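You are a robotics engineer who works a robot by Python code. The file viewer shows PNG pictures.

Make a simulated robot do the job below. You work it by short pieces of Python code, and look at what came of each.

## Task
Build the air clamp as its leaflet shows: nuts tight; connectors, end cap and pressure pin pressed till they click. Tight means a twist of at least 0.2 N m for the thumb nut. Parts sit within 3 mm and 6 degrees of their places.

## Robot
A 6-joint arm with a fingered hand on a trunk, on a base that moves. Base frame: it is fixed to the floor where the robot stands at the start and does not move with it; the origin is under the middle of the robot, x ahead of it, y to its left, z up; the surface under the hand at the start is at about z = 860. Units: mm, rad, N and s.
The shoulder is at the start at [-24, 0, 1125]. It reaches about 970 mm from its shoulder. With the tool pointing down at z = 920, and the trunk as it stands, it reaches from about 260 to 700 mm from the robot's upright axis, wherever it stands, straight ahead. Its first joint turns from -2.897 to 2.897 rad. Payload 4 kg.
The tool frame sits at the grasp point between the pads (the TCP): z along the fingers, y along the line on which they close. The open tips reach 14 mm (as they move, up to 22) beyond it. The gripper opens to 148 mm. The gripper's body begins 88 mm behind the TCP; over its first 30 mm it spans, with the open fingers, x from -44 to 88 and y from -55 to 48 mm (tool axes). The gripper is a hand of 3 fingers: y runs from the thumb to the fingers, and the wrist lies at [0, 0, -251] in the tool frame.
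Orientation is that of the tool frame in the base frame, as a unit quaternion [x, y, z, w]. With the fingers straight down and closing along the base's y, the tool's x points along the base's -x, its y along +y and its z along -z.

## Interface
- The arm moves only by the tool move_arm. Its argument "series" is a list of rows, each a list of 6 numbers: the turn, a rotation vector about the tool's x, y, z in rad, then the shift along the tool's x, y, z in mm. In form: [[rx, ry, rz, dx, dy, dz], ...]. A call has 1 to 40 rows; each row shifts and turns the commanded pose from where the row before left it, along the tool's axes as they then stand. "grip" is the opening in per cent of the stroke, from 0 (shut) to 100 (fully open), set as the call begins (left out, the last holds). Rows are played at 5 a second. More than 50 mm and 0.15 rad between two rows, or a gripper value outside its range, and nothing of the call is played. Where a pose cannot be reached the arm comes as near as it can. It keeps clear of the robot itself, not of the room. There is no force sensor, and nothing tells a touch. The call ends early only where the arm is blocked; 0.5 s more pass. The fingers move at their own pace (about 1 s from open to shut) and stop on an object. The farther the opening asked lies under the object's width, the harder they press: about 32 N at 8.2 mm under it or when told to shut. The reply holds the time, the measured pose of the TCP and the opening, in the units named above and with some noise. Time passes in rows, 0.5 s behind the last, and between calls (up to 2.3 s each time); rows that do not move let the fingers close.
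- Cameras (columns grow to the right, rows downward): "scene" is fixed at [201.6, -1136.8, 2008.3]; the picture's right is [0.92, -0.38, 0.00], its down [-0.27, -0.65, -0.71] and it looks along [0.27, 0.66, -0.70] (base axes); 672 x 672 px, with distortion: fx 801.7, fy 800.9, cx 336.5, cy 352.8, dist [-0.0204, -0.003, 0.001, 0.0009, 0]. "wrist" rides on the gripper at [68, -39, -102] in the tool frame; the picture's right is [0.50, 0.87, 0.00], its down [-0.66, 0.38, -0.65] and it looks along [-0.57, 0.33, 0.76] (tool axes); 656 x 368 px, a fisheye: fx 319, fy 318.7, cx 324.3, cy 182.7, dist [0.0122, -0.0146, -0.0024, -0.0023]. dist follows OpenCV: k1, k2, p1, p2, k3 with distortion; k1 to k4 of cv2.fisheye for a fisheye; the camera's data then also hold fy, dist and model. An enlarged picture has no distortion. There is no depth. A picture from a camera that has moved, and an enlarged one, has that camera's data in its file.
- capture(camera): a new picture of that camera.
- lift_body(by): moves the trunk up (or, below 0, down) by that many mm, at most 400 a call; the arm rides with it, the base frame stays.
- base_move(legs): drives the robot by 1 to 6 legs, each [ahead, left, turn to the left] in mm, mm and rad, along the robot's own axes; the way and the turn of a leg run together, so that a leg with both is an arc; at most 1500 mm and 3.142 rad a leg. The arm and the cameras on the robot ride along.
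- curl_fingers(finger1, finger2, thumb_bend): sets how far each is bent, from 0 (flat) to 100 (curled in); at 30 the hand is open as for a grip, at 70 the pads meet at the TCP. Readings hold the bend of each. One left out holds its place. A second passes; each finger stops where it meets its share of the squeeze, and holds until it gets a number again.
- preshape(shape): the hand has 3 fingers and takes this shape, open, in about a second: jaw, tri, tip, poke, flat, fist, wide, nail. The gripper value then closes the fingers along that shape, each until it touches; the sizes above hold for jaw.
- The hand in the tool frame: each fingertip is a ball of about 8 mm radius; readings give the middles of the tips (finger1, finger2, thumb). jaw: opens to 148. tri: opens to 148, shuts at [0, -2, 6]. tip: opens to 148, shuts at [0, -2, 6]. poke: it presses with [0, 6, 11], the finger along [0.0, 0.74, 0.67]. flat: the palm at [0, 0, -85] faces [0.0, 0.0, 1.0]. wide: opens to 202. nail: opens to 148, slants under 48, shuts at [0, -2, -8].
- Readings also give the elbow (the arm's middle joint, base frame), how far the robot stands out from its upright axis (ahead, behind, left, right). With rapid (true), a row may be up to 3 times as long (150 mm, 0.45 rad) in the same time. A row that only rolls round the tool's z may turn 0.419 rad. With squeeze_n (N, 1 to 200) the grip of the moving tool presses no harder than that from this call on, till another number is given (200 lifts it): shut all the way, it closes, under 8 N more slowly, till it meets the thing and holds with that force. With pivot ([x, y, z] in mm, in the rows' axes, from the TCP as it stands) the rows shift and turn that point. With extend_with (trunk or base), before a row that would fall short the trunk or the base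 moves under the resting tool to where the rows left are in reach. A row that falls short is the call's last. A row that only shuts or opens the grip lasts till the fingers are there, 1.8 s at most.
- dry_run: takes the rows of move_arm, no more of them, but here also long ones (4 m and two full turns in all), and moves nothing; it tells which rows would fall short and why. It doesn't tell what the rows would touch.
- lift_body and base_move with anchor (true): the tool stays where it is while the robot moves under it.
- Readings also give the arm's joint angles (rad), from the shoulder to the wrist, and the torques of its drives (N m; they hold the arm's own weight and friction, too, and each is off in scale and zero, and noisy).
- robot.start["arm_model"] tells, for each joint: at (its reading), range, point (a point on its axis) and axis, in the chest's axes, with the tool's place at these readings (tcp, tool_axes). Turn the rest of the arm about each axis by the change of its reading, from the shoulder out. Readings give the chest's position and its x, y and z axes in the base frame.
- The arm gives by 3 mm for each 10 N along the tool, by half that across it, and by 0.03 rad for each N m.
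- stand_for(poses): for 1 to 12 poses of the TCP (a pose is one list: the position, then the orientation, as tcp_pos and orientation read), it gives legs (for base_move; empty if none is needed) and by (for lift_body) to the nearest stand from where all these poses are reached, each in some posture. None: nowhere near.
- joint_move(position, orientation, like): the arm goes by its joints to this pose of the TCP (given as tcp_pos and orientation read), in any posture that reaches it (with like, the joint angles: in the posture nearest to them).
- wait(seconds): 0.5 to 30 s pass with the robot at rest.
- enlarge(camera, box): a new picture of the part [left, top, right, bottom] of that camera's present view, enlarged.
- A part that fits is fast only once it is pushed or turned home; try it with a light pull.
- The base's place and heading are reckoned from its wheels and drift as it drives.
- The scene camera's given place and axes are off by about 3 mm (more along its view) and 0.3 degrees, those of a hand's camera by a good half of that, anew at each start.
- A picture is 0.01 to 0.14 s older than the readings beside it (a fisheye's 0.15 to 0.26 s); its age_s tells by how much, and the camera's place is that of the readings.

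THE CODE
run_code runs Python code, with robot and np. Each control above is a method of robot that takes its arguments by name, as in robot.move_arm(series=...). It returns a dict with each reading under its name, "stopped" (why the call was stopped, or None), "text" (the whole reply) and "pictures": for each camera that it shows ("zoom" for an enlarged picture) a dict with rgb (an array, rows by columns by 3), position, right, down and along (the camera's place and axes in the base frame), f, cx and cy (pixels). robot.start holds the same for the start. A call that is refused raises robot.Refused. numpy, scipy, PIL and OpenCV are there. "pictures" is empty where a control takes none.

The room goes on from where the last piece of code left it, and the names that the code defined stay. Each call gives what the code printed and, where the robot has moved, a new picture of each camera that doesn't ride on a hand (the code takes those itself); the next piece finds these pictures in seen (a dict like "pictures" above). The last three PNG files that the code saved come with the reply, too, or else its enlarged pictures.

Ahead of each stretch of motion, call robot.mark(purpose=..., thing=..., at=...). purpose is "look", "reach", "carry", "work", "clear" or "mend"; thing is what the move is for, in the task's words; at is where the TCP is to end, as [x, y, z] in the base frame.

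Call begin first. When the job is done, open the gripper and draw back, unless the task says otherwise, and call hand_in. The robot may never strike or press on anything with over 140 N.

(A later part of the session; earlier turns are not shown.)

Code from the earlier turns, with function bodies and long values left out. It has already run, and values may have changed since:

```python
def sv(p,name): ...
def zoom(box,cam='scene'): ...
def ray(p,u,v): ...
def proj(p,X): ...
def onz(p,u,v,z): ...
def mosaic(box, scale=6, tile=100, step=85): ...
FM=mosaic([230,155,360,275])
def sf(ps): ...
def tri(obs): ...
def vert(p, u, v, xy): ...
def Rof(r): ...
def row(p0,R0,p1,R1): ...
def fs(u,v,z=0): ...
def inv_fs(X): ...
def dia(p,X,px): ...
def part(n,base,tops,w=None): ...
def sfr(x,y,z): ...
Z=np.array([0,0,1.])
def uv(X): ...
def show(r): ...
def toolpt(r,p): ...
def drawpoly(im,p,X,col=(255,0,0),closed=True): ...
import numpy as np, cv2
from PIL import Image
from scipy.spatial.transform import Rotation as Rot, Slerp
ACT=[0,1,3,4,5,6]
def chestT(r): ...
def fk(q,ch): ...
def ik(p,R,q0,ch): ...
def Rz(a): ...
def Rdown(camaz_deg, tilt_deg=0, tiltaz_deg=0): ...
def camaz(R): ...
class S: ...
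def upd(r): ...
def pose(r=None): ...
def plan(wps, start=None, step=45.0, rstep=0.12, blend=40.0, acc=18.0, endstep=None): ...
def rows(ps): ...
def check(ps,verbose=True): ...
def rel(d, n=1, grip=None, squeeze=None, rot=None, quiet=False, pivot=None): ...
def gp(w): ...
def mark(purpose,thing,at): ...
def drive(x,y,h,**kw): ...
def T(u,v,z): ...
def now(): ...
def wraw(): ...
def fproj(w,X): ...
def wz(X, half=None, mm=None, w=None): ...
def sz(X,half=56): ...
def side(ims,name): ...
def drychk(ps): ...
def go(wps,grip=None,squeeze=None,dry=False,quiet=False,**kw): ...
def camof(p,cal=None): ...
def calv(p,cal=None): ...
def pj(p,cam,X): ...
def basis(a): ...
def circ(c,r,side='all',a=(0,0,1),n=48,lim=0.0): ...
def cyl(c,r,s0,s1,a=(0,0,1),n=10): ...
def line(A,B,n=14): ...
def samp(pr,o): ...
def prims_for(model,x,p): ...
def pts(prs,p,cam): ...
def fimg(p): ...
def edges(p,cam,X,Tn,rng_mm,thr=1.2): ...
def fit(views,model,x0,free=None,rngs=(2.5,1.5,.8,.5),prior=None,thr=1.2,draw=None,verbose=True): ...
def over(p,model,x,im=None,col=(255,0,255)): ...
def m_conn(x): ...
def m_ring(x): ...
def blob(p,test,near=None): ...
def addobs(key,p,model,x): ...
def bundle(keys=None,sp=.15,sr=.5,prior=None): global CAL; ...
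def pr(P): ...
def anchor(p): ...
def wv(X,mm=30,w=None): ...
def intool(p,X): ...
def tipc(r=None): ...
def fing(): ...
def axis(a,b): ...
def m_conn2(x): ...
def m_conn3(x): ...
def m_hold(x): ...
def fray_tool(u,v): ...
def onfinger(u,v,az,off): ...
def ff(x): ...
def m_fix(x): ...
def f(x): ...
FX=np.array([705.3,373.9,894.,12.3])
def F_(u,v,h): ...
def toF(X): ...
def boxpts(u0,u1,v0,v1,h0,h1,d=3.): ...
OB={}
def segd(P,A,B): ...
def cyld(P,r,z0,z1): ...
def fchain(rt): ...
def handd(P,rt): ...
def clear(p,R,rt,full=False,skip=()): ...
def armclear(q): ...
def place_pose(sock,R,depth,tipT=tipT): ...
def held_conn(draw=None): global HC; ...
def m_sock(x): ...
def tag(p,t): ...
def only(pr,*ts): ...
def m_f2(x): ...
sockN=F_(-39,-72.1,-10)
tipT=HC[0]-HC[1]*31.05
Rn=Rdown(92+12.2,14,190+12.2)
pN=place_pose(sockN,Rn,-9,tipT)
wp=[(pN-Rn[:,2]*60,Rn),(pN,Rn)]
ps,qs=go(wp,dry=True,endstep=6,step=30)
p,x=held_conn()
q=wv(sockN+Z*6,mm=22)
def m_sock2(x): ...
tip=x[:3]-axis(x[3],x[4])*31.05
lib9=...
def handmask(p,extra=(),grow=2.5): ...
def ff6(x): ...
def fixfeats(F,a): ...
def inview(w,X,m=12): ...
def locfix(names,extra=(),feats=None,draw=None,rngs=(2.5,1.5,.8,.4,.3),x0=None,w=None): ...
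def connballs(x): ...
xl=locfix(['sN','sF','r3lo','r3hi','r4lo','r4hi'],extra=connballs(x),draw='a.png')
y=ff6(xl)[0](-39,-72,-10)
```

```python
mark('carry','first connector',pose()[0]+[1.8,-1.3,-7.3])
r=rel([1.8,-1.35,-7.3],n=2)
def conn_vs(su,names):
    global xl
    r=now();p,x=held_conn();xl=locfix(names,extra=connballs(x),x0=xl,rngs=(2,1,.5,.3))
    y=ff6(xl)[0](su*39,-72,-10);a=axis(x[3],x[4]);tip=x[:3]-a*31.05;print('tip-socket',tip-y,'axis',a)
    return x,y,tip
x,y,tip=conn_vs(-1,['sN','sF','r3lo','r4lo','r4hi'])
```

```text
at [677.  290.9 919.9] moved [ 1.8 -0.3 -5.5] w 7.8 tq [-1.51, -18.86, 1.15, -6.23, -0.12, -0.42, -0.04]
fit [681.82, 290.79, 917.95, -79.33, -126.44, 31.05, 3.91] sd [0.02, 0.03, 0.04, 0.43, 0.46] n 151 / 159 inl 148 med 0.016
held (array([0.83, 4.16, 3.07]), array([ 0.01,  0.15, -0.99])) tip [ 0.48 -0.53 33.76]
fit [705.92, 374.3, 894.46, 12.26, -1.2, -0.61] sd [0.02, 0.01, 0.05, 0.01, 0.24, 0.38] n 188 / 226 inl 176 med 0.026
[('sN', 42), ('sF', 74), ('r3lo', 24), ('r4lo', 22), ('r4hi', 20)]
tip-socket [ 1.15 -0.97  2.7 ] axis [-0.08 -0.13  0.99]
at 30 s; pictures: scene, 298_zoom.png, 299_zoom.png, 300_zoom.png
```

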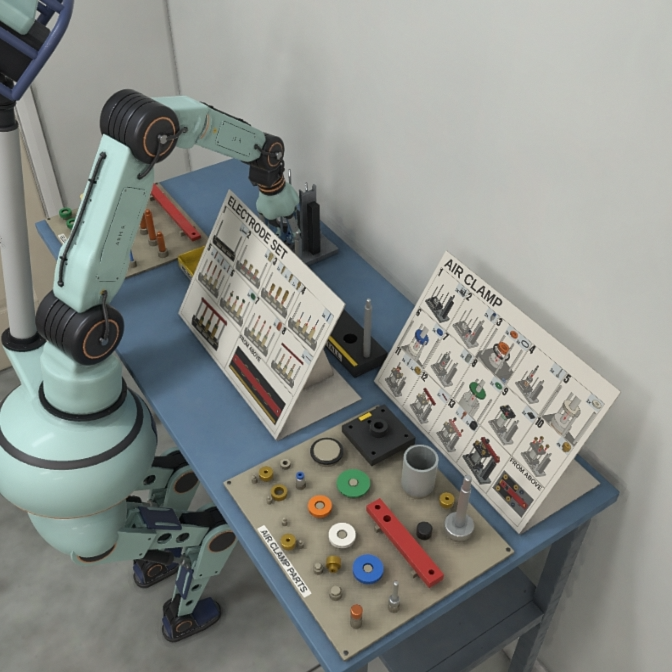

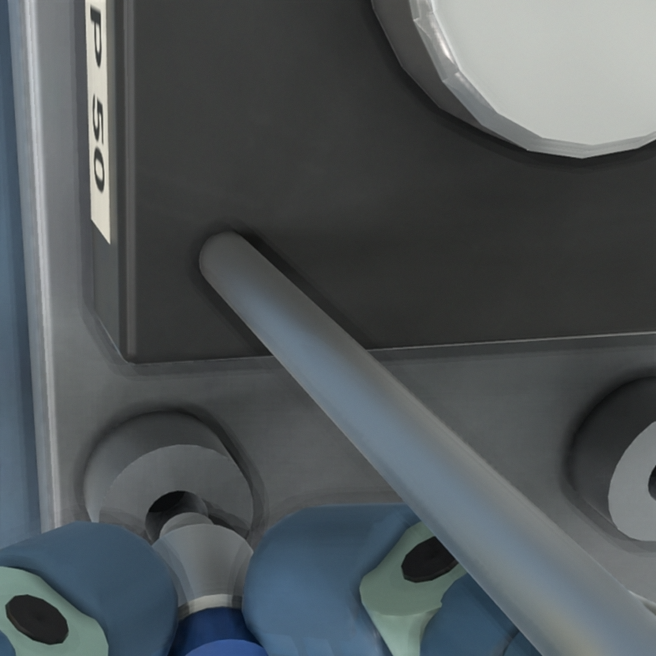

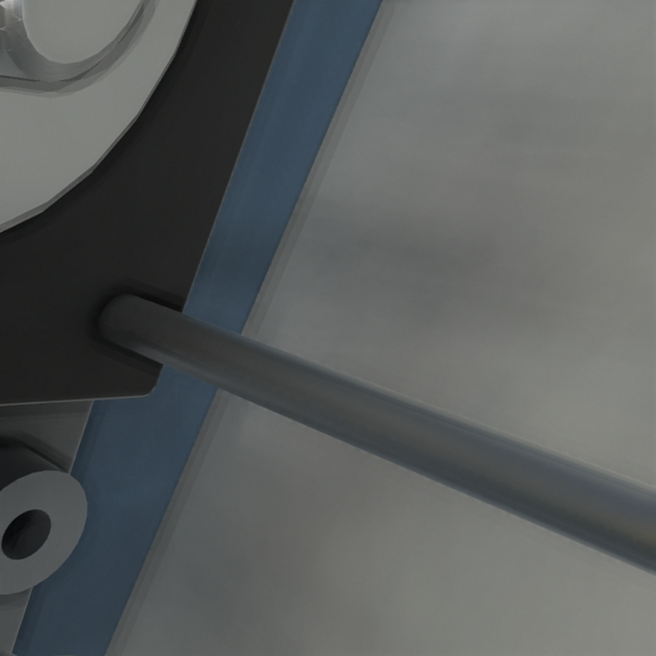

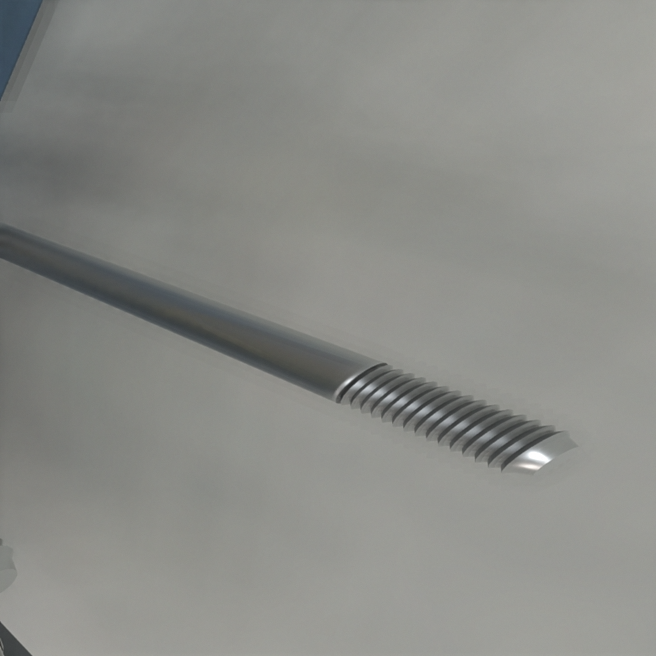

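```python
def nopic(): Image.fromarray(np.zeros((8,8,3),np.uint8)).save('n.png')
r=rel([-1.1,0.6,-1.2],n=1)
x,y,tip=conn_vs(-1,['sN','sF','r3lo','r4lo','r4hi']);nopic()
```

```text
at [676.5 293.  918.4] moved [-0.5  2.1 -1.6] w 7.8 tq [-0.82, -19.16, 1.11, -6.71, 0.01, -0.49, -0.09]
fit [681.3, 292.93, 916.53, -76.86, -117.16, 31.05, 3.91] sd [0.02, 0.03, 0.05, 0.45, 0.49] n 150 / 159 inl 148 med 0.017
held (array([0.9 , 4.15, 2.98]), array([ 0.01,  0.15, -0.99])) tip [ 0.51 -0.56 33.67]
fit [706.79, 375.41, 893.95, 12.2, -1.29, -2.25] sd [0.02, 0.01, 0.05, 0.01, 0.22, 0.37] n 184 / 226 inl 169 med 0.026
[('sN', 37), ('sF', 73), ('r3lo', 24), ('r4lo', 24), ('r4hi', 20)]
tip-socket [-0.26 -0.25  1.78] axis [-0.08 -0.12  0.99]
at 31 s; pictures: scene, n.png
```

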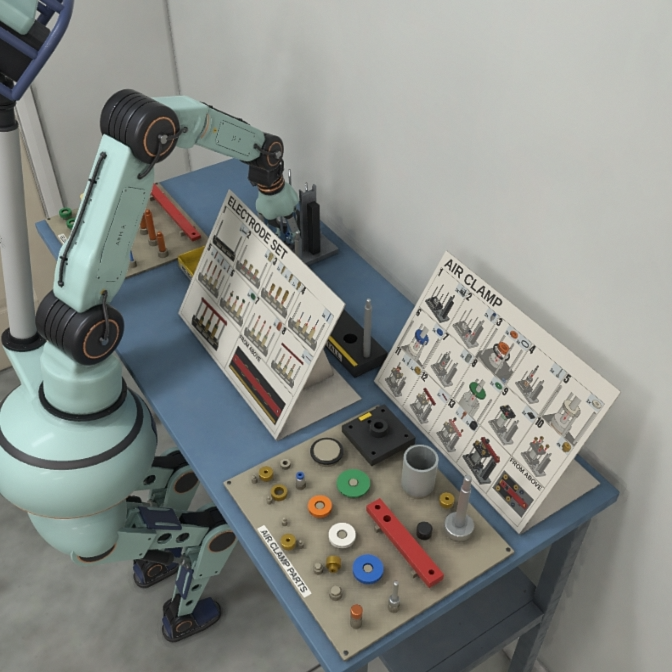

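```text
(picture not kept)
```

```python
def relpath(ds,**kw):
    p,R=pose();rw=[[0,0,0]+[float(a) for a in R.T@np.asarray(d,float)] for d in ds]
    r=upd(robot.move_arm(series=rw,**kw))
    if r['stopped']: print('STOPPED',r['stopped'])
    print('at',r['tcp_pos'],'w',r['width'],'tq',r['joint torques']);return r
mark('work','first connector',pose()[0]+[1.6,2.5,-10.3])
r=relpath([(0.2,0.3,-2.9),(0.2,0.35,-2.9),(0.6,0.95,-2.2),(0.6,0.95,-2.3)])
x,y,tip=conn_vs(-1,['sN','sF','r3lo','r4lo','r4hi']);fing()
q=wv(sockN+Z*12,mm=25);side([over(q,m_conn3,x),sz(sockN+Z*60,50)],'a.png')
```

```text
at [678.7, 294.0, 910.4] w 8.3 tq [-1.47, -13.32, 1.22, -4.0, 0.09, -0.59, -0.05]
fit [685.01, 294.22, 909.57, 34.46, -78.24, 31.05, 3.91] sd [0.02, 0.03, 0.05, 1.0, 0.74] n 127 / 159 inl 124 med 0.016
held (array([1.63, 5.73, 2.24]), array([ 0.08,  0.25, -0.97])) tip [-0.82 -1.97 32.22]
fit [707.02, 375.03, 892.51, 12.25, -2.16, -0.4] sd [0.03, 0.02, 0.07, 0.01, 0.25, 0.46] n 160 / 226 inl 149 med 0.025
[('sN', 22), ('sF', 66), ('r3lo', 23), ('r4lo', 23), ('r4hi', 20)]
tip-socket [-0.25  0.27 -4.04] axis [ 0.03 -0.08  1.  ]
tips [[12.9, 8.2, 5.7], [-9.8, 6.9, 5.7], [0.5, -10.0, 6.3]] centre [1.8 2.4 5.9] r 12.5 w 8.4 [66.0, 68.0, 68.0]
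at 33 s; pictures: scene, a.png
```

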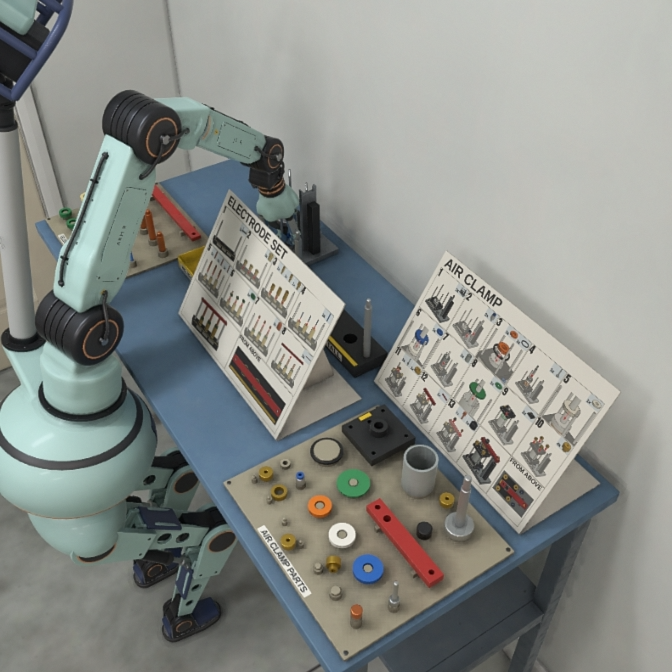

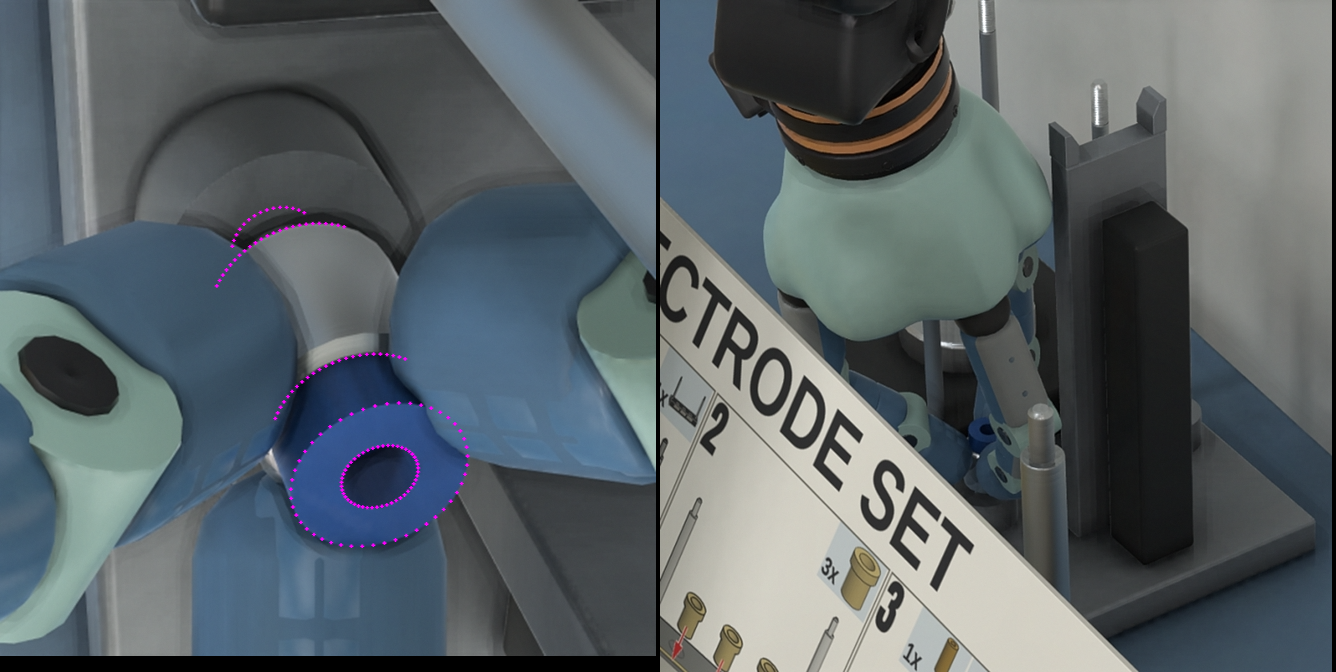

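```python
FX[:]=[706.5,374.6,893.9,12.2]
sockN=F_(-39,-72,-10);sockF=F_(39,-72,-10)
p_,R_=pose();print(clear(p_,R_,13,True));print(clear(p_+Z*2,R_,33,True))
f1=np.array([28.5,16.3,6.3])
for th,az,ca in ((14,190,92),(8,190,92),(8,180,85),(5,180,80),(5,180,70),(0,0,70),(0,0,60)):
    R=Rdown(ca+12.2,th,az+12.2);pp=sockN+Z*(22+7)-R@f1;q,e=ik(pp,R,S.r['joint angles'],chestT(S.r));print(th,az,ca,clear(pp,R,33,True)[:4],armclear(q))
```

```text
[(2.9, 'post', 'palm'), (2.9, 'r3', 'palm'), (7.2, 'r3', 'f1'), (13.1, 'block', 'th'), (14.2, 'block', 'f1')]
[(3.0, 'post', 'palm'), (4.6, 'r3', 'palm'), (6.6, 'r3', 'f1'), (12.7, 'block', 'f1'), (13.3, 'post', 'f2')]
14 190 92 [(13.2, 'r3', 'f1'), (19.6, 'post', 'f1'), (22.6, 'block', 'f1'), (23.2, 'post', 'palm')] 15.2
8 190 92 [(13.3, 'post', 'palm'), (13.8, 'r3', 'f1'), (19.5, 'post', 'f1'), (22.2, 'r3', 'palm')] 32.5
8 180 85 [(15.4, 'r3', 'f1'), (15.8, 'post', 'palm'), (18.9, 'post', 'f1'), (19.2, 'r3', 'palm')] 32.9
5 180 80 [(12.3, 'post', 'palm'), (15.2, 'r3', 'palm'), (17.5, 'post', 'f1'), (18.1, 'r3', 'f1')] 39.6
5 180 70 [(12.7, 'r3', 'palm'), (14.8, 'post', 'f1'), (14.9, 'post', 'palm'), (21.0, 'r3', 'f1')] 39.9
0 0 70 [(6.9, 'post', 'palm'), (8.4, 'r3', 'palm'), (14.0, 'post', 'f1'), (21.1, 'anvil', 'palm')] 48.9
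0 0 60 [(6.2, 'r3', 'palm'), (9.3, 'post', 'palm'), (10.9, 'post', 'f1'), (22.4, 'r3', 'cam')] 49.5
at 33 s; pictures: none, as the robot has not moved
```

```python
mark('work','first connector',sockN+Z*40)
r=relpath([(0,0,1.2),(0,0,0),(0,0,0)],grip=gp(50));fing()
Rp=Rdown(80+12.2,6,185+12.2);f1=np.array(S.r['fingertips'][0]);pp=sockN+Z*(27+8+5)-Rp@f1
p_,R_=pose();wp=[(p_-R_[:,2]*22,R_),(pp,Rp)]
ps,qs=go(wp,dry=True,blend=12,step=16,acc=10);print([(armclear(q),round(clear(a,b,33))) for q,(a,b) in zip(qs,ps)])
q=wv(sockN+Z*12,mm=25);side([q],'a.png')
```

```text
at [676.9, 294.4, 907.7] w 51.9 tq [-0.99, -18.76, 1.24, -6.23, -0.01, -0.38, -0.07]
tips [[28.7, 17.3, 6.0], [-28.9, 16.6, 5.4], [-0.1, -33.5, 6.5]] centre [ 0.1 -0.1  6. ] r 33.4 w 51.9 [56.0, 57.0, 56.0]
ik err 0.0 margins [2.53, 1.73, 0.78, 2.71, 1.16, 1.96] end [-0.32, 0.28, 0.0, 1.73, -0.1, 0.85, 1.04] rows 5
every row is in reach
[(25.4, 1), (29.7, 5), (34.9, 4), (40.4, 8), (42.8, 13), (44.1, 15)]
at 34 s; pictures: scene, a.png
```

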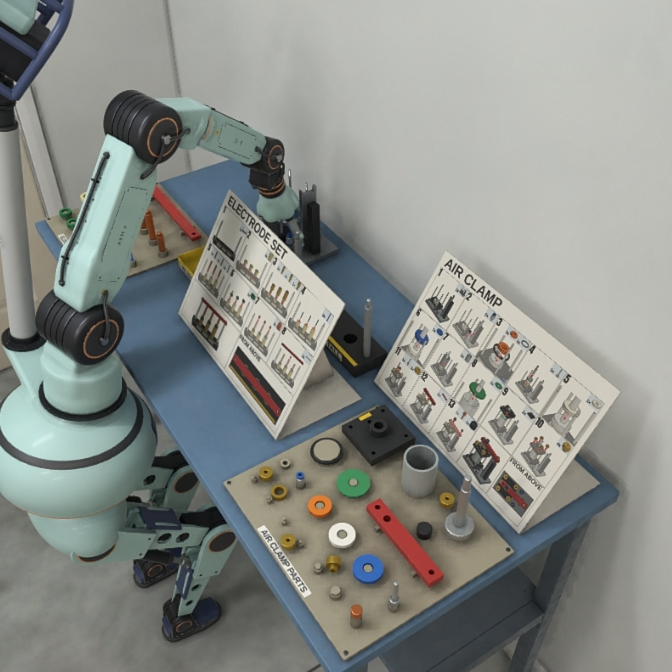

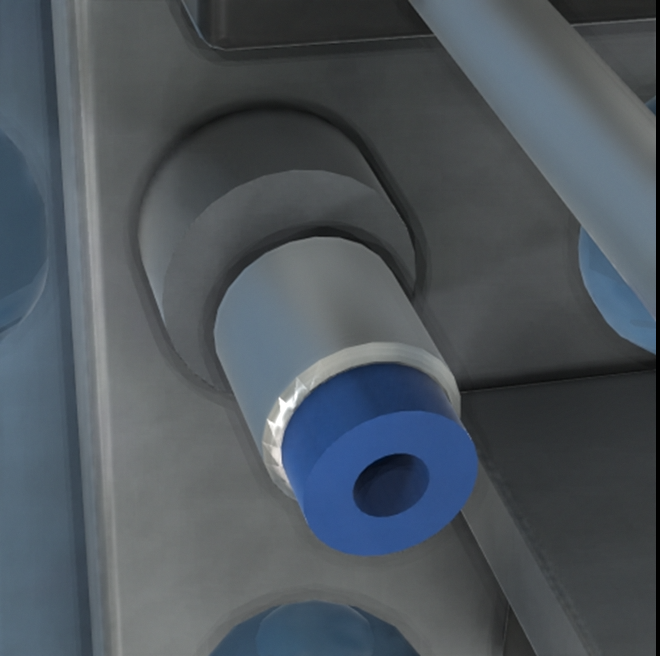

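```python
def m_connS(x):
    c=x[:3];a=axis(x[3],x[4]);return [circ(c,6.75,'all',a),circ(c,2.93,'all',a),circ(c-a*5.95,6.75,'near',a,lim=.2),circ(c-a*22,7.9,'near',a,lim=.2),cyl(c,7.9,-21,-8,a,6)]
def seated(su,names,h0=27,draw=None):
    global xl
    xl=locfix(names,extra=[(F_(su*39,-72,-10+s),9.5) for s in (4,10,16,22,26)],x0=np.r_[FX,0,0],rngs=(3,2,1,.5,.3));y=ff6(xl)[0](su*39,-72,-10)
    q=handmask(wv(y+Z*14,mm=24),grow=0);best=None
    x=fit([q],m_connS,[*(y+Z*h0),0,0],rngs=(3,2,1,.5,.3),prior=lambda x:(x[:3]-axis(x[3],x[4])*(x[2]-y[2])-y)[:2]*.5)
    print('top above socket',x[:3]-y);side([over(q,m_connS,x)],draw) if draw else nopic();return x,y
x,y=seated(-1,['sN','sF','r3lo','r4lo','r4hi'])
def truepose():
    p,R=pose();return p+FX[:3]-xl[:3],R
top=x[:3]+FX[:3]-xl[:3];pp=top+Z*(8+5)-Rp@f1
p_,R_=truepose();wp=[(p_-R_[:,2]*24,R_),(pp,Rp)]
r=go(wp,start=(p_,R_),blend=12,step=16,acc=10)
```

```text
fit [704.89, 374.26, 892.94, 12.18, -1.69, -0.77] sd [0.02, 0.02, 0.07, 0.01, 0.3, 0.65] n 108 / 226 inl 98 med 0.030
[('sN', 38), ('sF', 3), ('r3lo', 18), ('r4lo', 23), ('r4hi', 20)]
fit [683.3, 294.58, 909.86, 51.26, -44.92] sd [0.02, 0.02, 0.03, 0.51, 0.53] n 158 / 156 inl 158 med 0.016
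top above socket [ 1.33 -1.06 26.8 ]
at [657.9 275.8 926.3] err [ 2.1 -1.6 -0.1] rot err [-0.0, 2.0, 6.0] w 51.0 tq [-1.52, -18.77, 1.19, -6.53, -0.08, -0.2, -0.05]
at 35 s; pictures: scene, n.png
```

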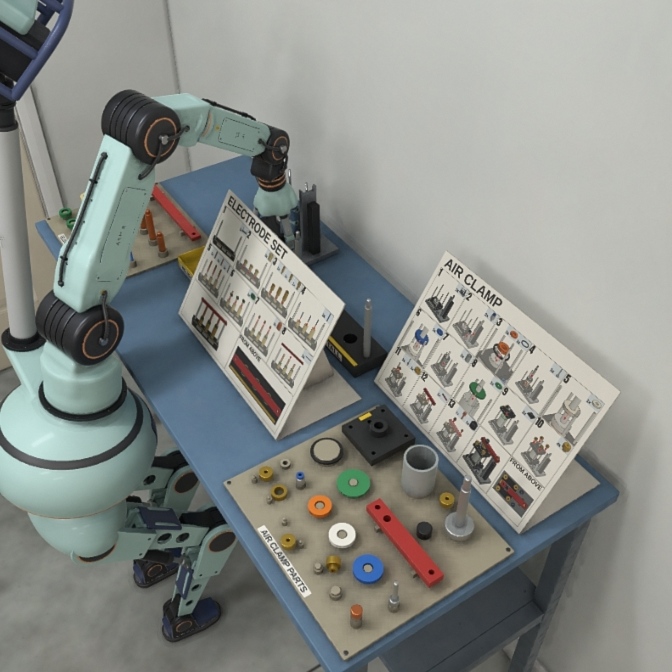

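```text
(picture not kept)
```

```python
r=now();fing();xl=locfix(['sN','sF','r3lo','r4lo','r4hi'],extra=[(F_(-39,-72,-10+s),9.5) for s in (4,10,16,22,26)],rngs=(3,2,1,.5,.3))
p_,R_=truepose();print('finger1 - top',p_+R_@np.array(S.r['fingertips'][0])-top)
side([wv(top,mm=35),sz(sockN+Z*40,40)],'a.png')
```

```text
tips [[28.7, 17.3, 6.0], [-29.2, 15.8, 6.1], [-0.1, -33.5, 6.5]] centre [ 0.2 -0.1  6.2] r 33.4 w 51.0 [56.0, 57.0, 56.0]
fit [706.76, 375.36, 893.06, 12.26, -3.69, -0.86] sd [0.01, 0.01, 0.05, 0.01, 0.29, 0.42] n 167 / 206 inl 162 med 0.025
[('sN', 39), ('sF', 78), ('r3lo', 24), ('r4lo', 20)]
finger1 - top [ 1.79 -0.46 13.89]
at 36 s; pictures: scene, a.png
```

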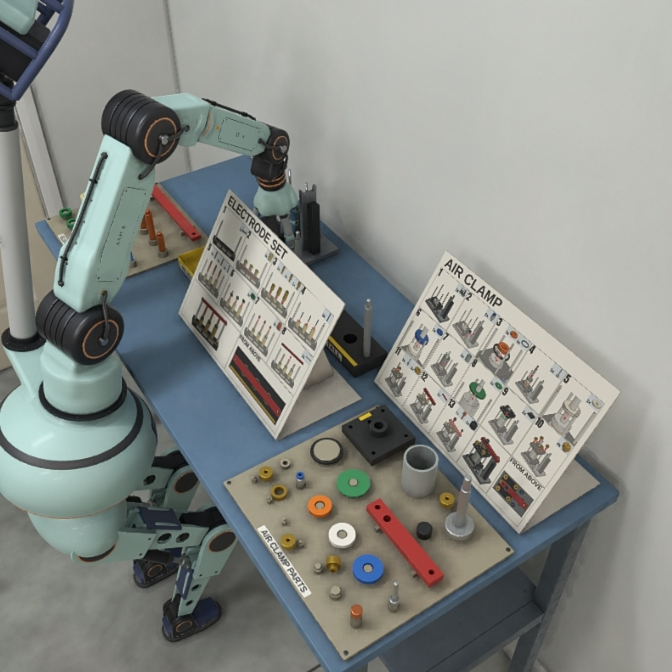

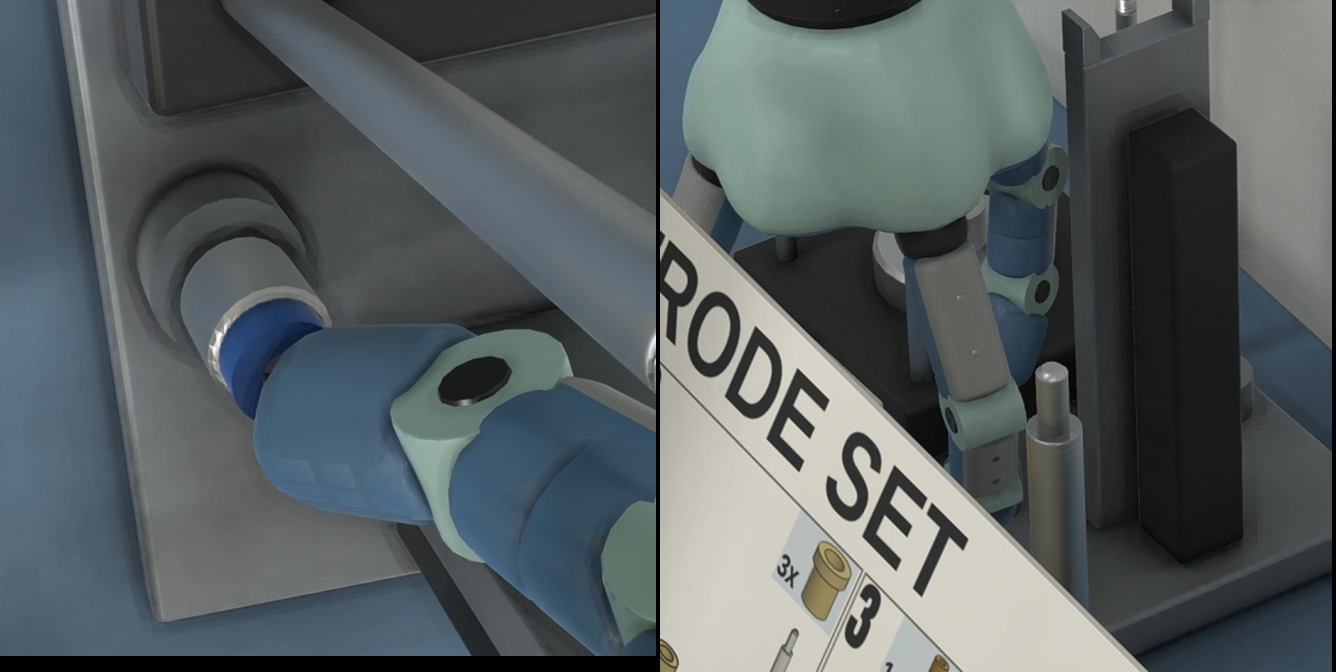

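```python
def jac(r=None):
    r=r or S.r;q=np.array(r['joint angles']);ch=chestT(r);p,R,_=fk(q,ch);J=[]
    for i in ACT:
        d=q.copy();d[i]+=1e-5;a,B,_=fk(d,ch);J.append(np.r_[(a-p)/1e-5/1000,Rot.from_matrix(B@R.T).as_rotvec()/1e-5])
    return np.array(J)
def tare(): S.tq0=np.array(S.r['joint torques'])
def force():
    J=jac();d=(np.array(S.r['joint torques'])-S.tq0)[ACT];wt=1/np.array([.4,.6,.4,.12,.12,.05])
    A=np.vstack([J*wt[:,None],np.diag([0,0,0,3,3,0.])]);F=-np.linalg.lstsq(A,np.r_[d*wt,np.zeros(6)],rcond=None)[0]
    print('force on hand',F[:3].round(1),'moment',F[3:].round(2));return F
tare();mark('work','first connector',pose()[0]+[-2.3,.9,-17])
r=relpath([(-2.3,.9,-4),(0,0,-4),(0,0,-3),(0,0,-3),(0,0,-3)]);force();fing()
def gap(su,names):
    global xl
    xl=locfix(names,extra=[(F_(su*39,-72,-10+s),9.5) for s in (4,10,16,22,26)],rngs=(3,2,1,.5,.3));y=ff6(xl)[0](su*39,-72,-10)
    q=wv(y+Z*10,mm=24);side([q],'a.png');return q,y
q,y=gap(-1,['sN','sF','r3lo','r4lo'])
```

```text
at [655.2, 277.8, 917.7] w 51.4 tq [-1.86, -7.8, 1.05, 1.0, 0.33, 0.69, -0.1]
force on hand [ 2.4 -1.1 20.3] moment [0.06 0.1  0.01]
tips [[26.5, 17.7, 3.5], [-29.2, 15.8, 6.1], [-0.1, -33.5, 6.5]] centre [-0.8 -0.6  5.4] r 32.9 w 51.4 [58.0, 57.0, 56.0]
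fit [706.44, 374.46, 893.39, 12.18, 0.25, -2.26] sd [0.01, 0.01, 0.05, 0.01, 0.28, 0.4] n 160 / 206 inl 151 med 0.022
[('sN', 38), ('sF', 72), ('r3lo', 24), ('r4lo', 20)]
at 37 s; pictures: scene, a.png
```

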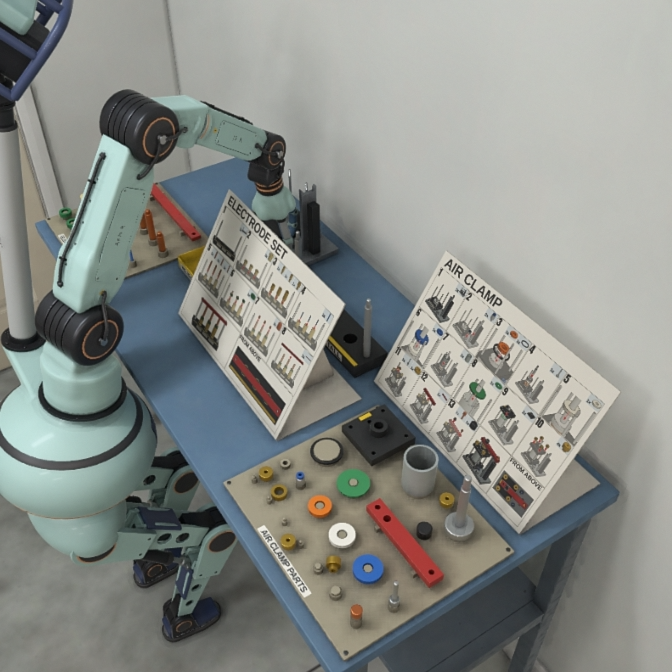

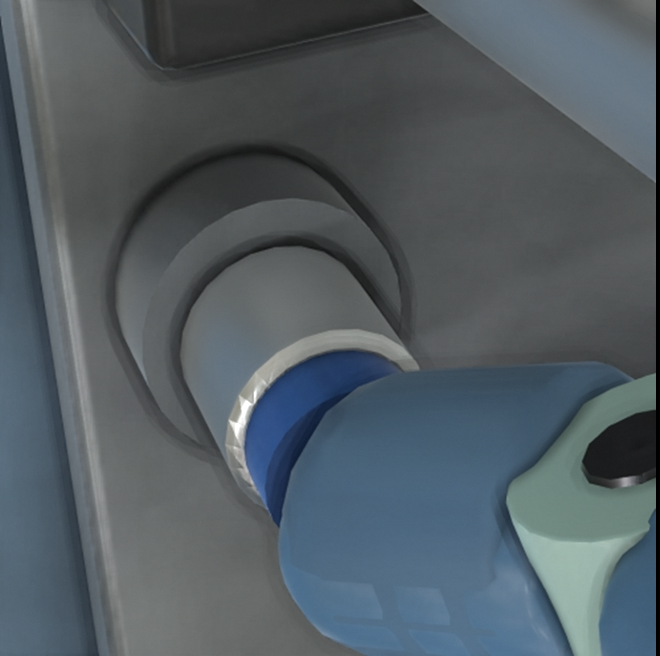

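```python
def gapfit(q,y,g0=3):
    def m(x):
        c=y+[x[0],x[1],x[2]];a=axis(x[3],x[4]);return [circ(c,7.9,'near',a,lim=.1),circ(c+a*16.05,6.75,'near',a,lim=.3),cyl(c,7.9,1,13,a,8)]
    handmask(q,grow=-1)
    x=fit([q],m,[0,0,g0,0,0],rngs=(2,1,.5,.3),prior=lambda x:[x[0]*.3,x[1]*.3,x[3]*.002,x[4]*.002]);return x,m
x,m=gapfit(q,y);side([over(q,m,x)],'a.png')
```

```text
fit [-0.17, -0.04, 1.38, 17.24, -55.04] sd [0.03, 0.03, 0.1, 0.82, 0.88] n 68 / 64 inl 68 med 0.016
at 37 s; pictures: a.png
```

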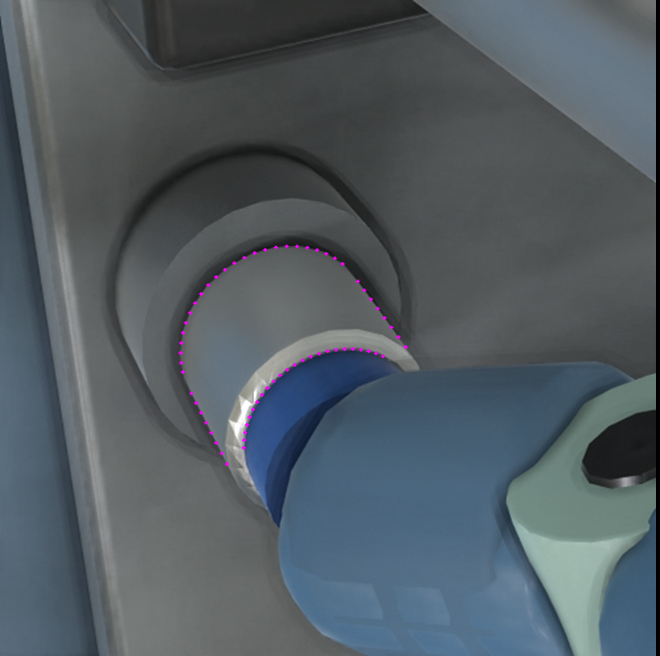

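```python
r=relpath([(0.2,1.0,-2.5),(0.2,.7,-2.5)]);force();fing()
q,y=gap(-1,['sN','sF','r3lo','r4lo']);x,m=gapfit(q,y,1);side([over(q,m,x)],'a.png')
```

```text
at [655.5, 280.3, 918.3] w 51.5 tq [-2.53, -2.46, 1.29, 3.76, 0.52, 0.9, -0.13]
force on hand [ 2.1 -3.  29.9] moment [ 0.2   0.07 -0.01]
tips [[27.2, 17.0, 5.1], [-29.2, 15.8, 6.1], [-0.1, -33.5, 6.5]] centre [-0.6 -0.6  5.9] r 32.9 w 51.5 [58.0, 57.0, 56.0]
fit [705.61, 374.97, 893.83, 12.15, -3.0, -0.92] sd [0.01, 0.01, 0.05, 0.01, 0.3, 0.39] n 168 / 206 inl 160 med 0.024
[('sN', 40), ('sF', 78), ('r3lo', 24), ('r4lo', 20)]
fit [-0.23, 0.3, 1.06, -4.04, 17.44] sd [0.04, 0.05, 0.15, 1.09, 1.21] n 68 / 64 inl 67 med 0.021
at 38 s; pictures: scene, a.png
```

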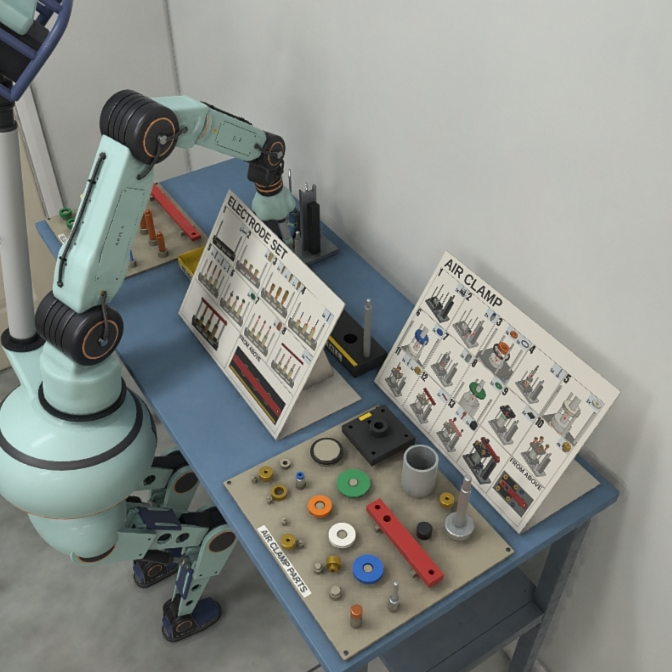

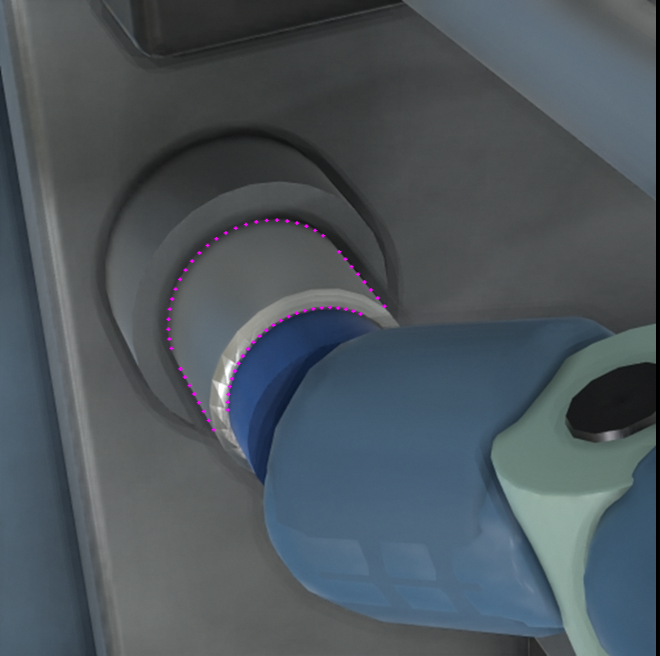

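```python
r=relpath([(0.2,0.1,-3),(0.2,.1,-3)]);force();fing()
q,y=gap(-1,['sN','sF','r3lo','r4lo']);x,m=gapfit(q,y,1);side([over(q,m,x)],'a.png')
```

```text
at [654.7, 279.7, 916.0] w 51.5 tq [-1.8, 4.14, 1.44, 7.51, 0.65, 1.49, -0.13]
force on hand [ 1.4 -2.7 41.8] moment [ 0.1  -0.13 -0.02]
tips [[27.2, 17.2, 4.4], [-29.2, 15.8, 6.1], [-0.1, -33.5, 6.5]] centre [-0.6 -0.5  5.7] r 33.0 w 51.5 [58.0, 57.0, 56.0]
fit [705.86, 374.68, 893.36, 12.18, 0.45, -4.8] sd [0.01, 0.01, 0.05, 0.01, 0.29, 0.38] n 160 / 206 inl 151 med 0.022
[('sN', 40), ('sF', 71), ('r3lo', 24), ('r4lo', 19)]
fit [-0.21, 0.27, 0.87, -9.32, 12.33] sd [0.05, 0.06, 0.19, 1.43, 1.63] n 68 / 64 inl 67 med 0.026
at 39 s; pictures: scene, a.png
```

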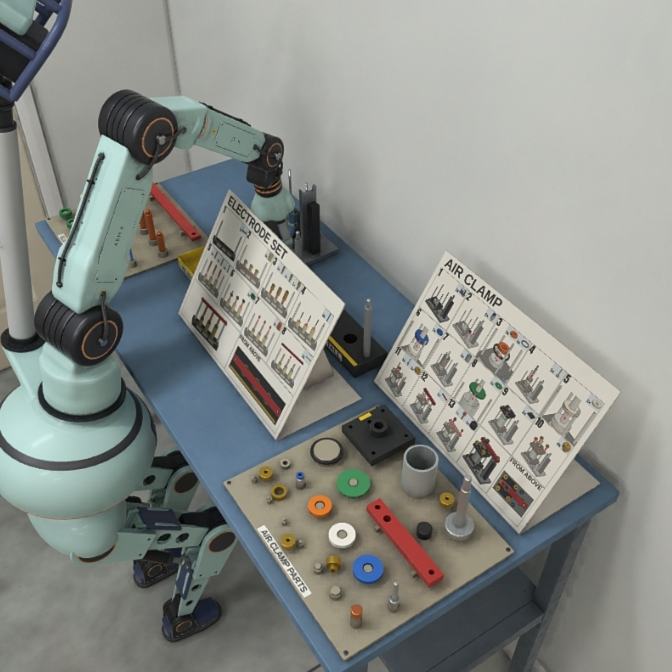

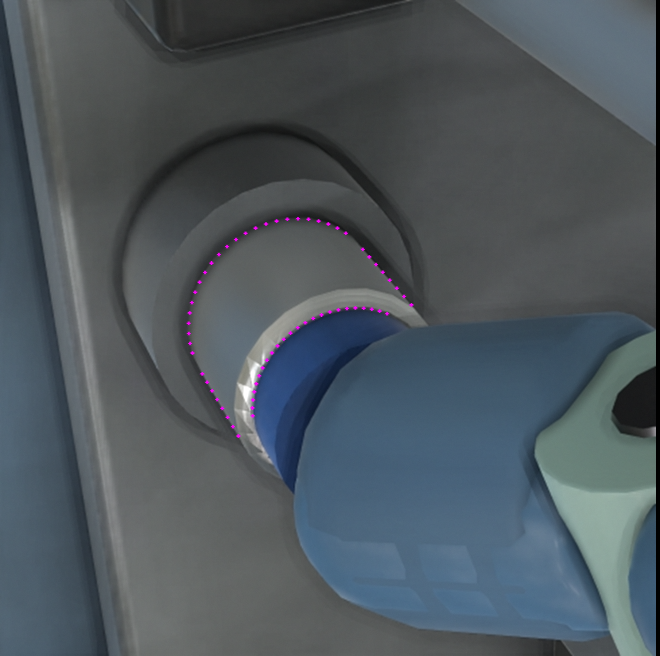

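```python
mark('work','first connector',sockN+Z*30)
r=relpath([(0,0,8),(0,0,10),(0,0,8)])
r=now();xl=locfix(['sN','sF','r3lo','r4lo'],extra=[(F_(-39,-72,-10+s),9.5) for s in (4,10,16,22,26)],rngs=(3,2,1,.5,.3));y=ff6(xl)[0](-39,-72,-10)
q=wv(y+Z*10,mm=24);x,m=gapfit(q,y,1);side([over(q,m,x)],'a.png')
Rk=Rdown(85+12.2,18,190+12.2);pk_=sockN+Z*18-Rk@[0,0,6]
p_,R_=truepose();wp=[(pk_-Rk[:,2]*22,Rk),(pk_,Rk)]
ps,qs=go(wp,start=(p_,R_),dry=True,blend=12,step=16,acc=10);print([(armclear(q),round(clear(a,b,33))) for q,(a,b) in zip(qs,ps)])
```

```text
at [657.7, 280.4, 923.0] w 49.7 tq [-0.6, -17.71, 1.44, -6.63, 0.08, -0.23, -0.11]
fit [706.85, 375.2, 893.13, 12.24, -1.82, -3.33] sd [0.01, 0.01, 0.06, 0.01, 0.31, 0.45] n 171 / 206 inl 163 med 0.027
[('sN', 39), ('sF', 79), ('r3lo', 24), ('r4lo', 23)]
fit [-0.25, 0.5, 1.41, 0.6, 28.8] sd [0.03, 0.05, 0.15, 1.04, 1.09] n 68 / 64 inl 68 med 0.020
ik err 0.0 margins [2.53, 1.71, 0.73, 2.68, 1.16, 1.97] end [-0.33, 0.28, 0.0, 1.84, -0.18, 0.54, 1.03] rows 4
every row is in reach
[(43.2, 12), (39.0, 12), (29.1, 11), (21.3, 8), (16.4, 4)]
at 41 s; pictures: scene, a.png
```

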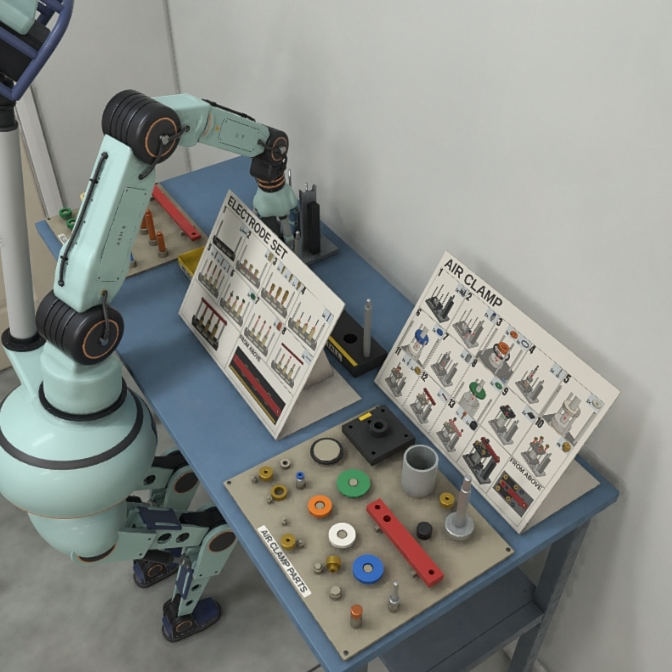

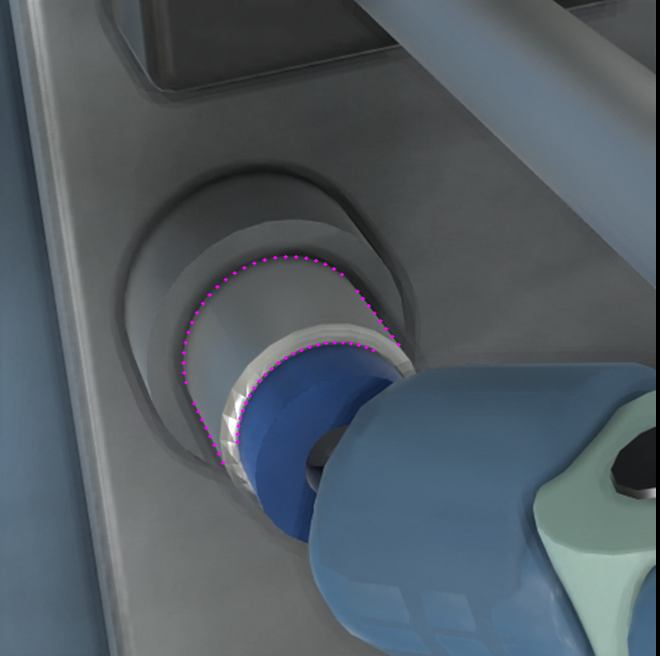

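```python
Rk=Rdown(85+12.2,17,190+12.2);pk_=sockN+Z*19.5-Rk@[0,0,6]
wp=[(pk_-Rk[:,2]*24,Rk),(pk_,Rk)]
mark('work','first connector',pk_)
r=go(wp,start=(p_,R_),blend=12,step=16,acc=10)
r=relpath([(0,0,0)]*5,grip=0,squeeze_n=6);fing();tare()
r=relpath([(0,0,2),(0,0,2)]);force();fing()
xl=locfix(['sN','sF','r3lo','r4lo'],extra=[(F_(-39,-72,-10+s),9.5) for s in (4,10,16,22,26)],rngs=(3,2,1,.5,.3));y=ff6(xl)[0](-39,-72,-10)
q=wv(y+Z*10,mm=24);x,m=gapfit(q,y,1);side([over(q,m,x)],'a.png')
```

```text
at [680.1 296.6 909.3] err [-1.9  1.3  0.2] rot err [0.0, 2.0, -4.0] w 50.6 tq [-0.76, -18.52, 1.28, -6.24, -0.03, -0.53, -0.13]
at [680.1, 296.5, 909.7] w 11.7 tq [-0.73, -18.5, 1.15, -6.28, -0.07, -0.48, -0.09]
tips [[11.0, 7.1, 6.2], [-12.3, 6.4, 5.0], [-1.0, -12.4, 5.4]] centre [-0.5  0.7  5.5] r 13.1 w 11.7 [67.0, 67.0, 67.0]
at [681.7, 296.2, 912.5] w 11.4 tq [-0.62, -19.25, 1.02, -6.92, -0.32, -0.41, -0.07]
force on hand [-0.1  0.4 -1.8] moment [0.26 0.03 0.09]
tips [[11.4, 5.3, 5.9], [-11.6, 5.6, 5.0], [-1.0, -12.4, 5.4]] centre [-0.2  0.2  5.4] r 12.6 w 11.4 [68.0, 68.0, 67.0]
fit [707.98, 374.64, 893.1, 12.12, -0.6, -0.47] sd [0.02, 0.01, 0.06, 0.01, 0.28, 0.35] n 147 / 206 inl 139 med 0.017
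[('sN', 18), ('sF', 78), ('r3lo', 22), ('r4lo', 23)]
fit [0.03, 0.06, 0.5, 8.67, -1.03] sd [0.06, 0.07, 0.17, 3.66, 1.36] n 26 / 64 inl 26 med 0.017
at 45 s; pictures: scene, a.png
```

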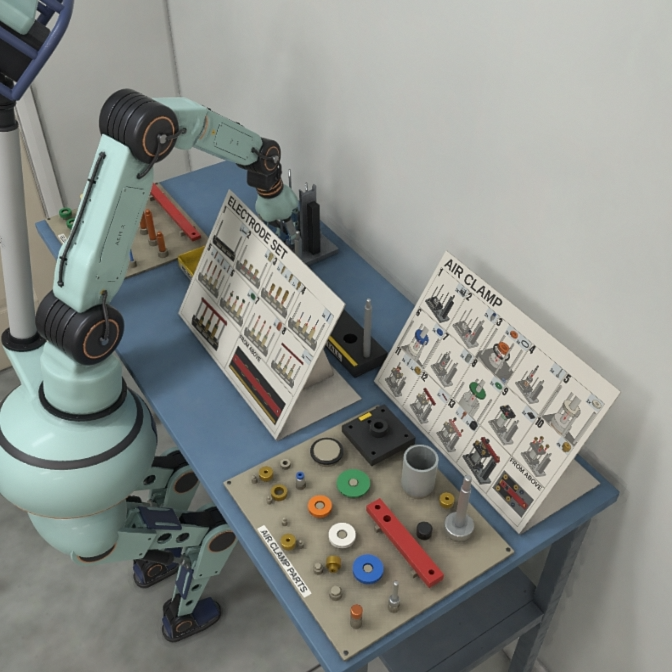

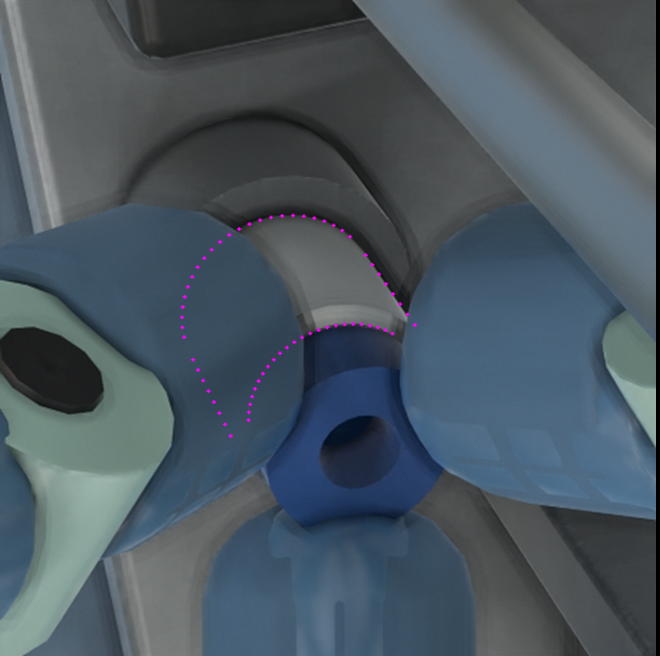

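```python
p_,R_=pose();wr=p_-R_[:,2]*251
Wz=sz(wr,50);im=Wz['rgb'].copy()
_,_,pt=fk(np.array(S.r['joint angles']),chestT(S.r));ax=np.cross(pt[5]-pt[3],R_[:,2]);ax/=np.linalg.norm(ax)
off=proj(FM,fs(0,0,888))*0
a_,e1,e2=basis(ax);an=np.linspace(0,2*np.pi,50)[:,None];bias=np.array([-8.5,-2.8,-4])
for s_ in (-38,38): drawpoly(im,Wz,wr+bias+ax*s_+45*(np.cos(an)*e1+np.sin(an)*e2))
Image.fromarray(im).save('a.png')
tipF=np.array([0.5,0,35.5]);res=[]
for tu in (2,3,4):
  for tv in (6,7,8,9,10):
    th=np.hypot(tu,tv);az=np.degrees(np.arctan2(tv,tu));best=[]
    for ca in range(0,360,10):
        R=Rdown(ca+12.2,th,az+12.2);c=clear(place_pose(sockF,R,0,tipF),R,14,True)
        o=[a for a in c if a[1:]not in(('r4','palm'),('post','palm'),('wall','wrist'))];best.append((o[0][0],ca,o[0][1:],[a for a in c if a not in o]))
    best.sort(reverse=True);print(tu,tv,[b[:3] for b in best[:3]],best[0][3])
```

```text
2 6 [(12.0, 110, ('r4', 'f1')), (7.4, 120, ('r4', 'f1')), (5.1, 80, ('post', 'f2'))] [(-5.1, 'post', 'palm'), (-0.5, 'r4', 'palm'), (3.9, 'wall', 'wrist')]
2 7 [(11.1, 110, ('r2', 'cam')), (7.1, 120, ('r4', 'f1')), (4.8, 80, ('post', 'f2'))] [(-3.2, 'post', 'palm'), (-0.9, 'r4', 'palm'), (4.0, 'wall', 'wrist')]
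2 8 [(9.2, 110, ('r2', 'cam')), (6.8, 120, ('r4', 'f1')), (4.5, 80, ('post', 'f2'))] [(-1.7, 'post', 'palm'), (-1.2, 'r4', 'palm'), (4.2, 'wall', 'wrist')]
2 9 [(7.6, 110, ('r2', 'cam')), (6.6, 120, ('r4', 'f1')), (4.4, 80, ('post', 'f2'))] [(-1.5, 'r4', 'palm'), (0.2, 'post', 'palm'), (4.3, 'wall', 'wrist')]
2 10 [(6.3, 120, ('r4', 'f1')), (6.1, 110, ('r2', 'cam')), (5.2, 200, ('post', 'th'))] [(-1.8, 'r4', 'palm'), (2.1, 'post', 'palm'), (4.3, 'wall', 'wrist')]
3 6 [(11.7, 110, ('r2', 'cam')), (8.1, 120, ('r4', 'f1')), (6.4, 80, ('post', 'f2'))] [(-3.7, 'post', 'palm'), (-1.1, 'wall', 'wrist'), (-0.3, 'r4', 'palm')]
3 7 [(9.7, 110, ('r2', 'cam')), (7.8, 120, ('r4', 'f1')), (6.1, 80, ('post', 'f2'))] [(-2.3, 'post', 'palm'), (-1.0, 'wall', 'wrist'), (-0.7, 'r4', 'palm')]
3 8 [(7.8, 110, ('r2', 'cam')), (7.6, 120, ('r4', 'f1')), (5.9, 80, ('post', 'f2'))] [(-1.1, 'r4', 'palm'), (-0.8, 'wall', 'wrist'), (-0.5, 'post', 'palm')]
3 9 [(7.3, 120, ('r4', 'f1')), (6.0, 110, ('r2', 'cam')), (5.8, 80, ('post', 'f2'))] [(-1.4, 'r4', 'palm'), (-0.8, 'wall', 'wrist'), (1.3, 'post', 'palm')]
3 10 [(7.1, 120, ('r4', 'f1')), (5.7, 80, ('post', 'f2')), (4.5, 110, ('r2', 'cam'))] [(-1.7, 'r4', 'palm'), (-0.6, 'wall', 'wrist'), (3.2, 'post', 'palm')]
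4 6 [(10.6, 110, ('r2', 'cam')), (8.9, 120, ('r4', 'f1')), (4.8, 80, ('r4', 'th'))] [(-6.1, 'wall', 'wrist'), (-2.7, 'post', 'palm'), (-0.1, 'r4', 'palm')]
4 7 [(8.6, 120, ('r4', 'f1')), (8.4, 110, ('r2', 'cam')), (4.8, 80, ('r4', 'th'))] [(-6.0, 'wall', 'wrist'), (-0.9, 'post', 'palm'), (-0.5, 'r4', 'palm')]
4 8 [(8.3, 120, ('r4', 'f1')), (6.4, 110, ('r2', 'cam')), (5.1, 80, ('r4', 'th'))] [(-5.9, 'wall', 'wrist'), (-0.9, 'r4', 'palm'), (0.8, 'post', 'palm')]
4 9 [(8.0, 120, ('r4', 'f1')), (5.5, 80, ('r4', 'th')), (4.6, 110, ('r2', 'cam'))] [(-5.7, 'wall', 'wrist'), (-1.2, 'r4', 'palm'), (2.6, 'post', 'palm')]
4 10 [(7.7, 120, ('r4', 'f1')), (5.9, 80, ('r4', 'th')), (3.3, 130, ('r4', 'f1'))] [(-5.6, 'wall', 'wrist'), (-1.5, 'r4', 'palm'), (4.3, 'post', 'palm')]
at 45 s; pictures: a.png
```

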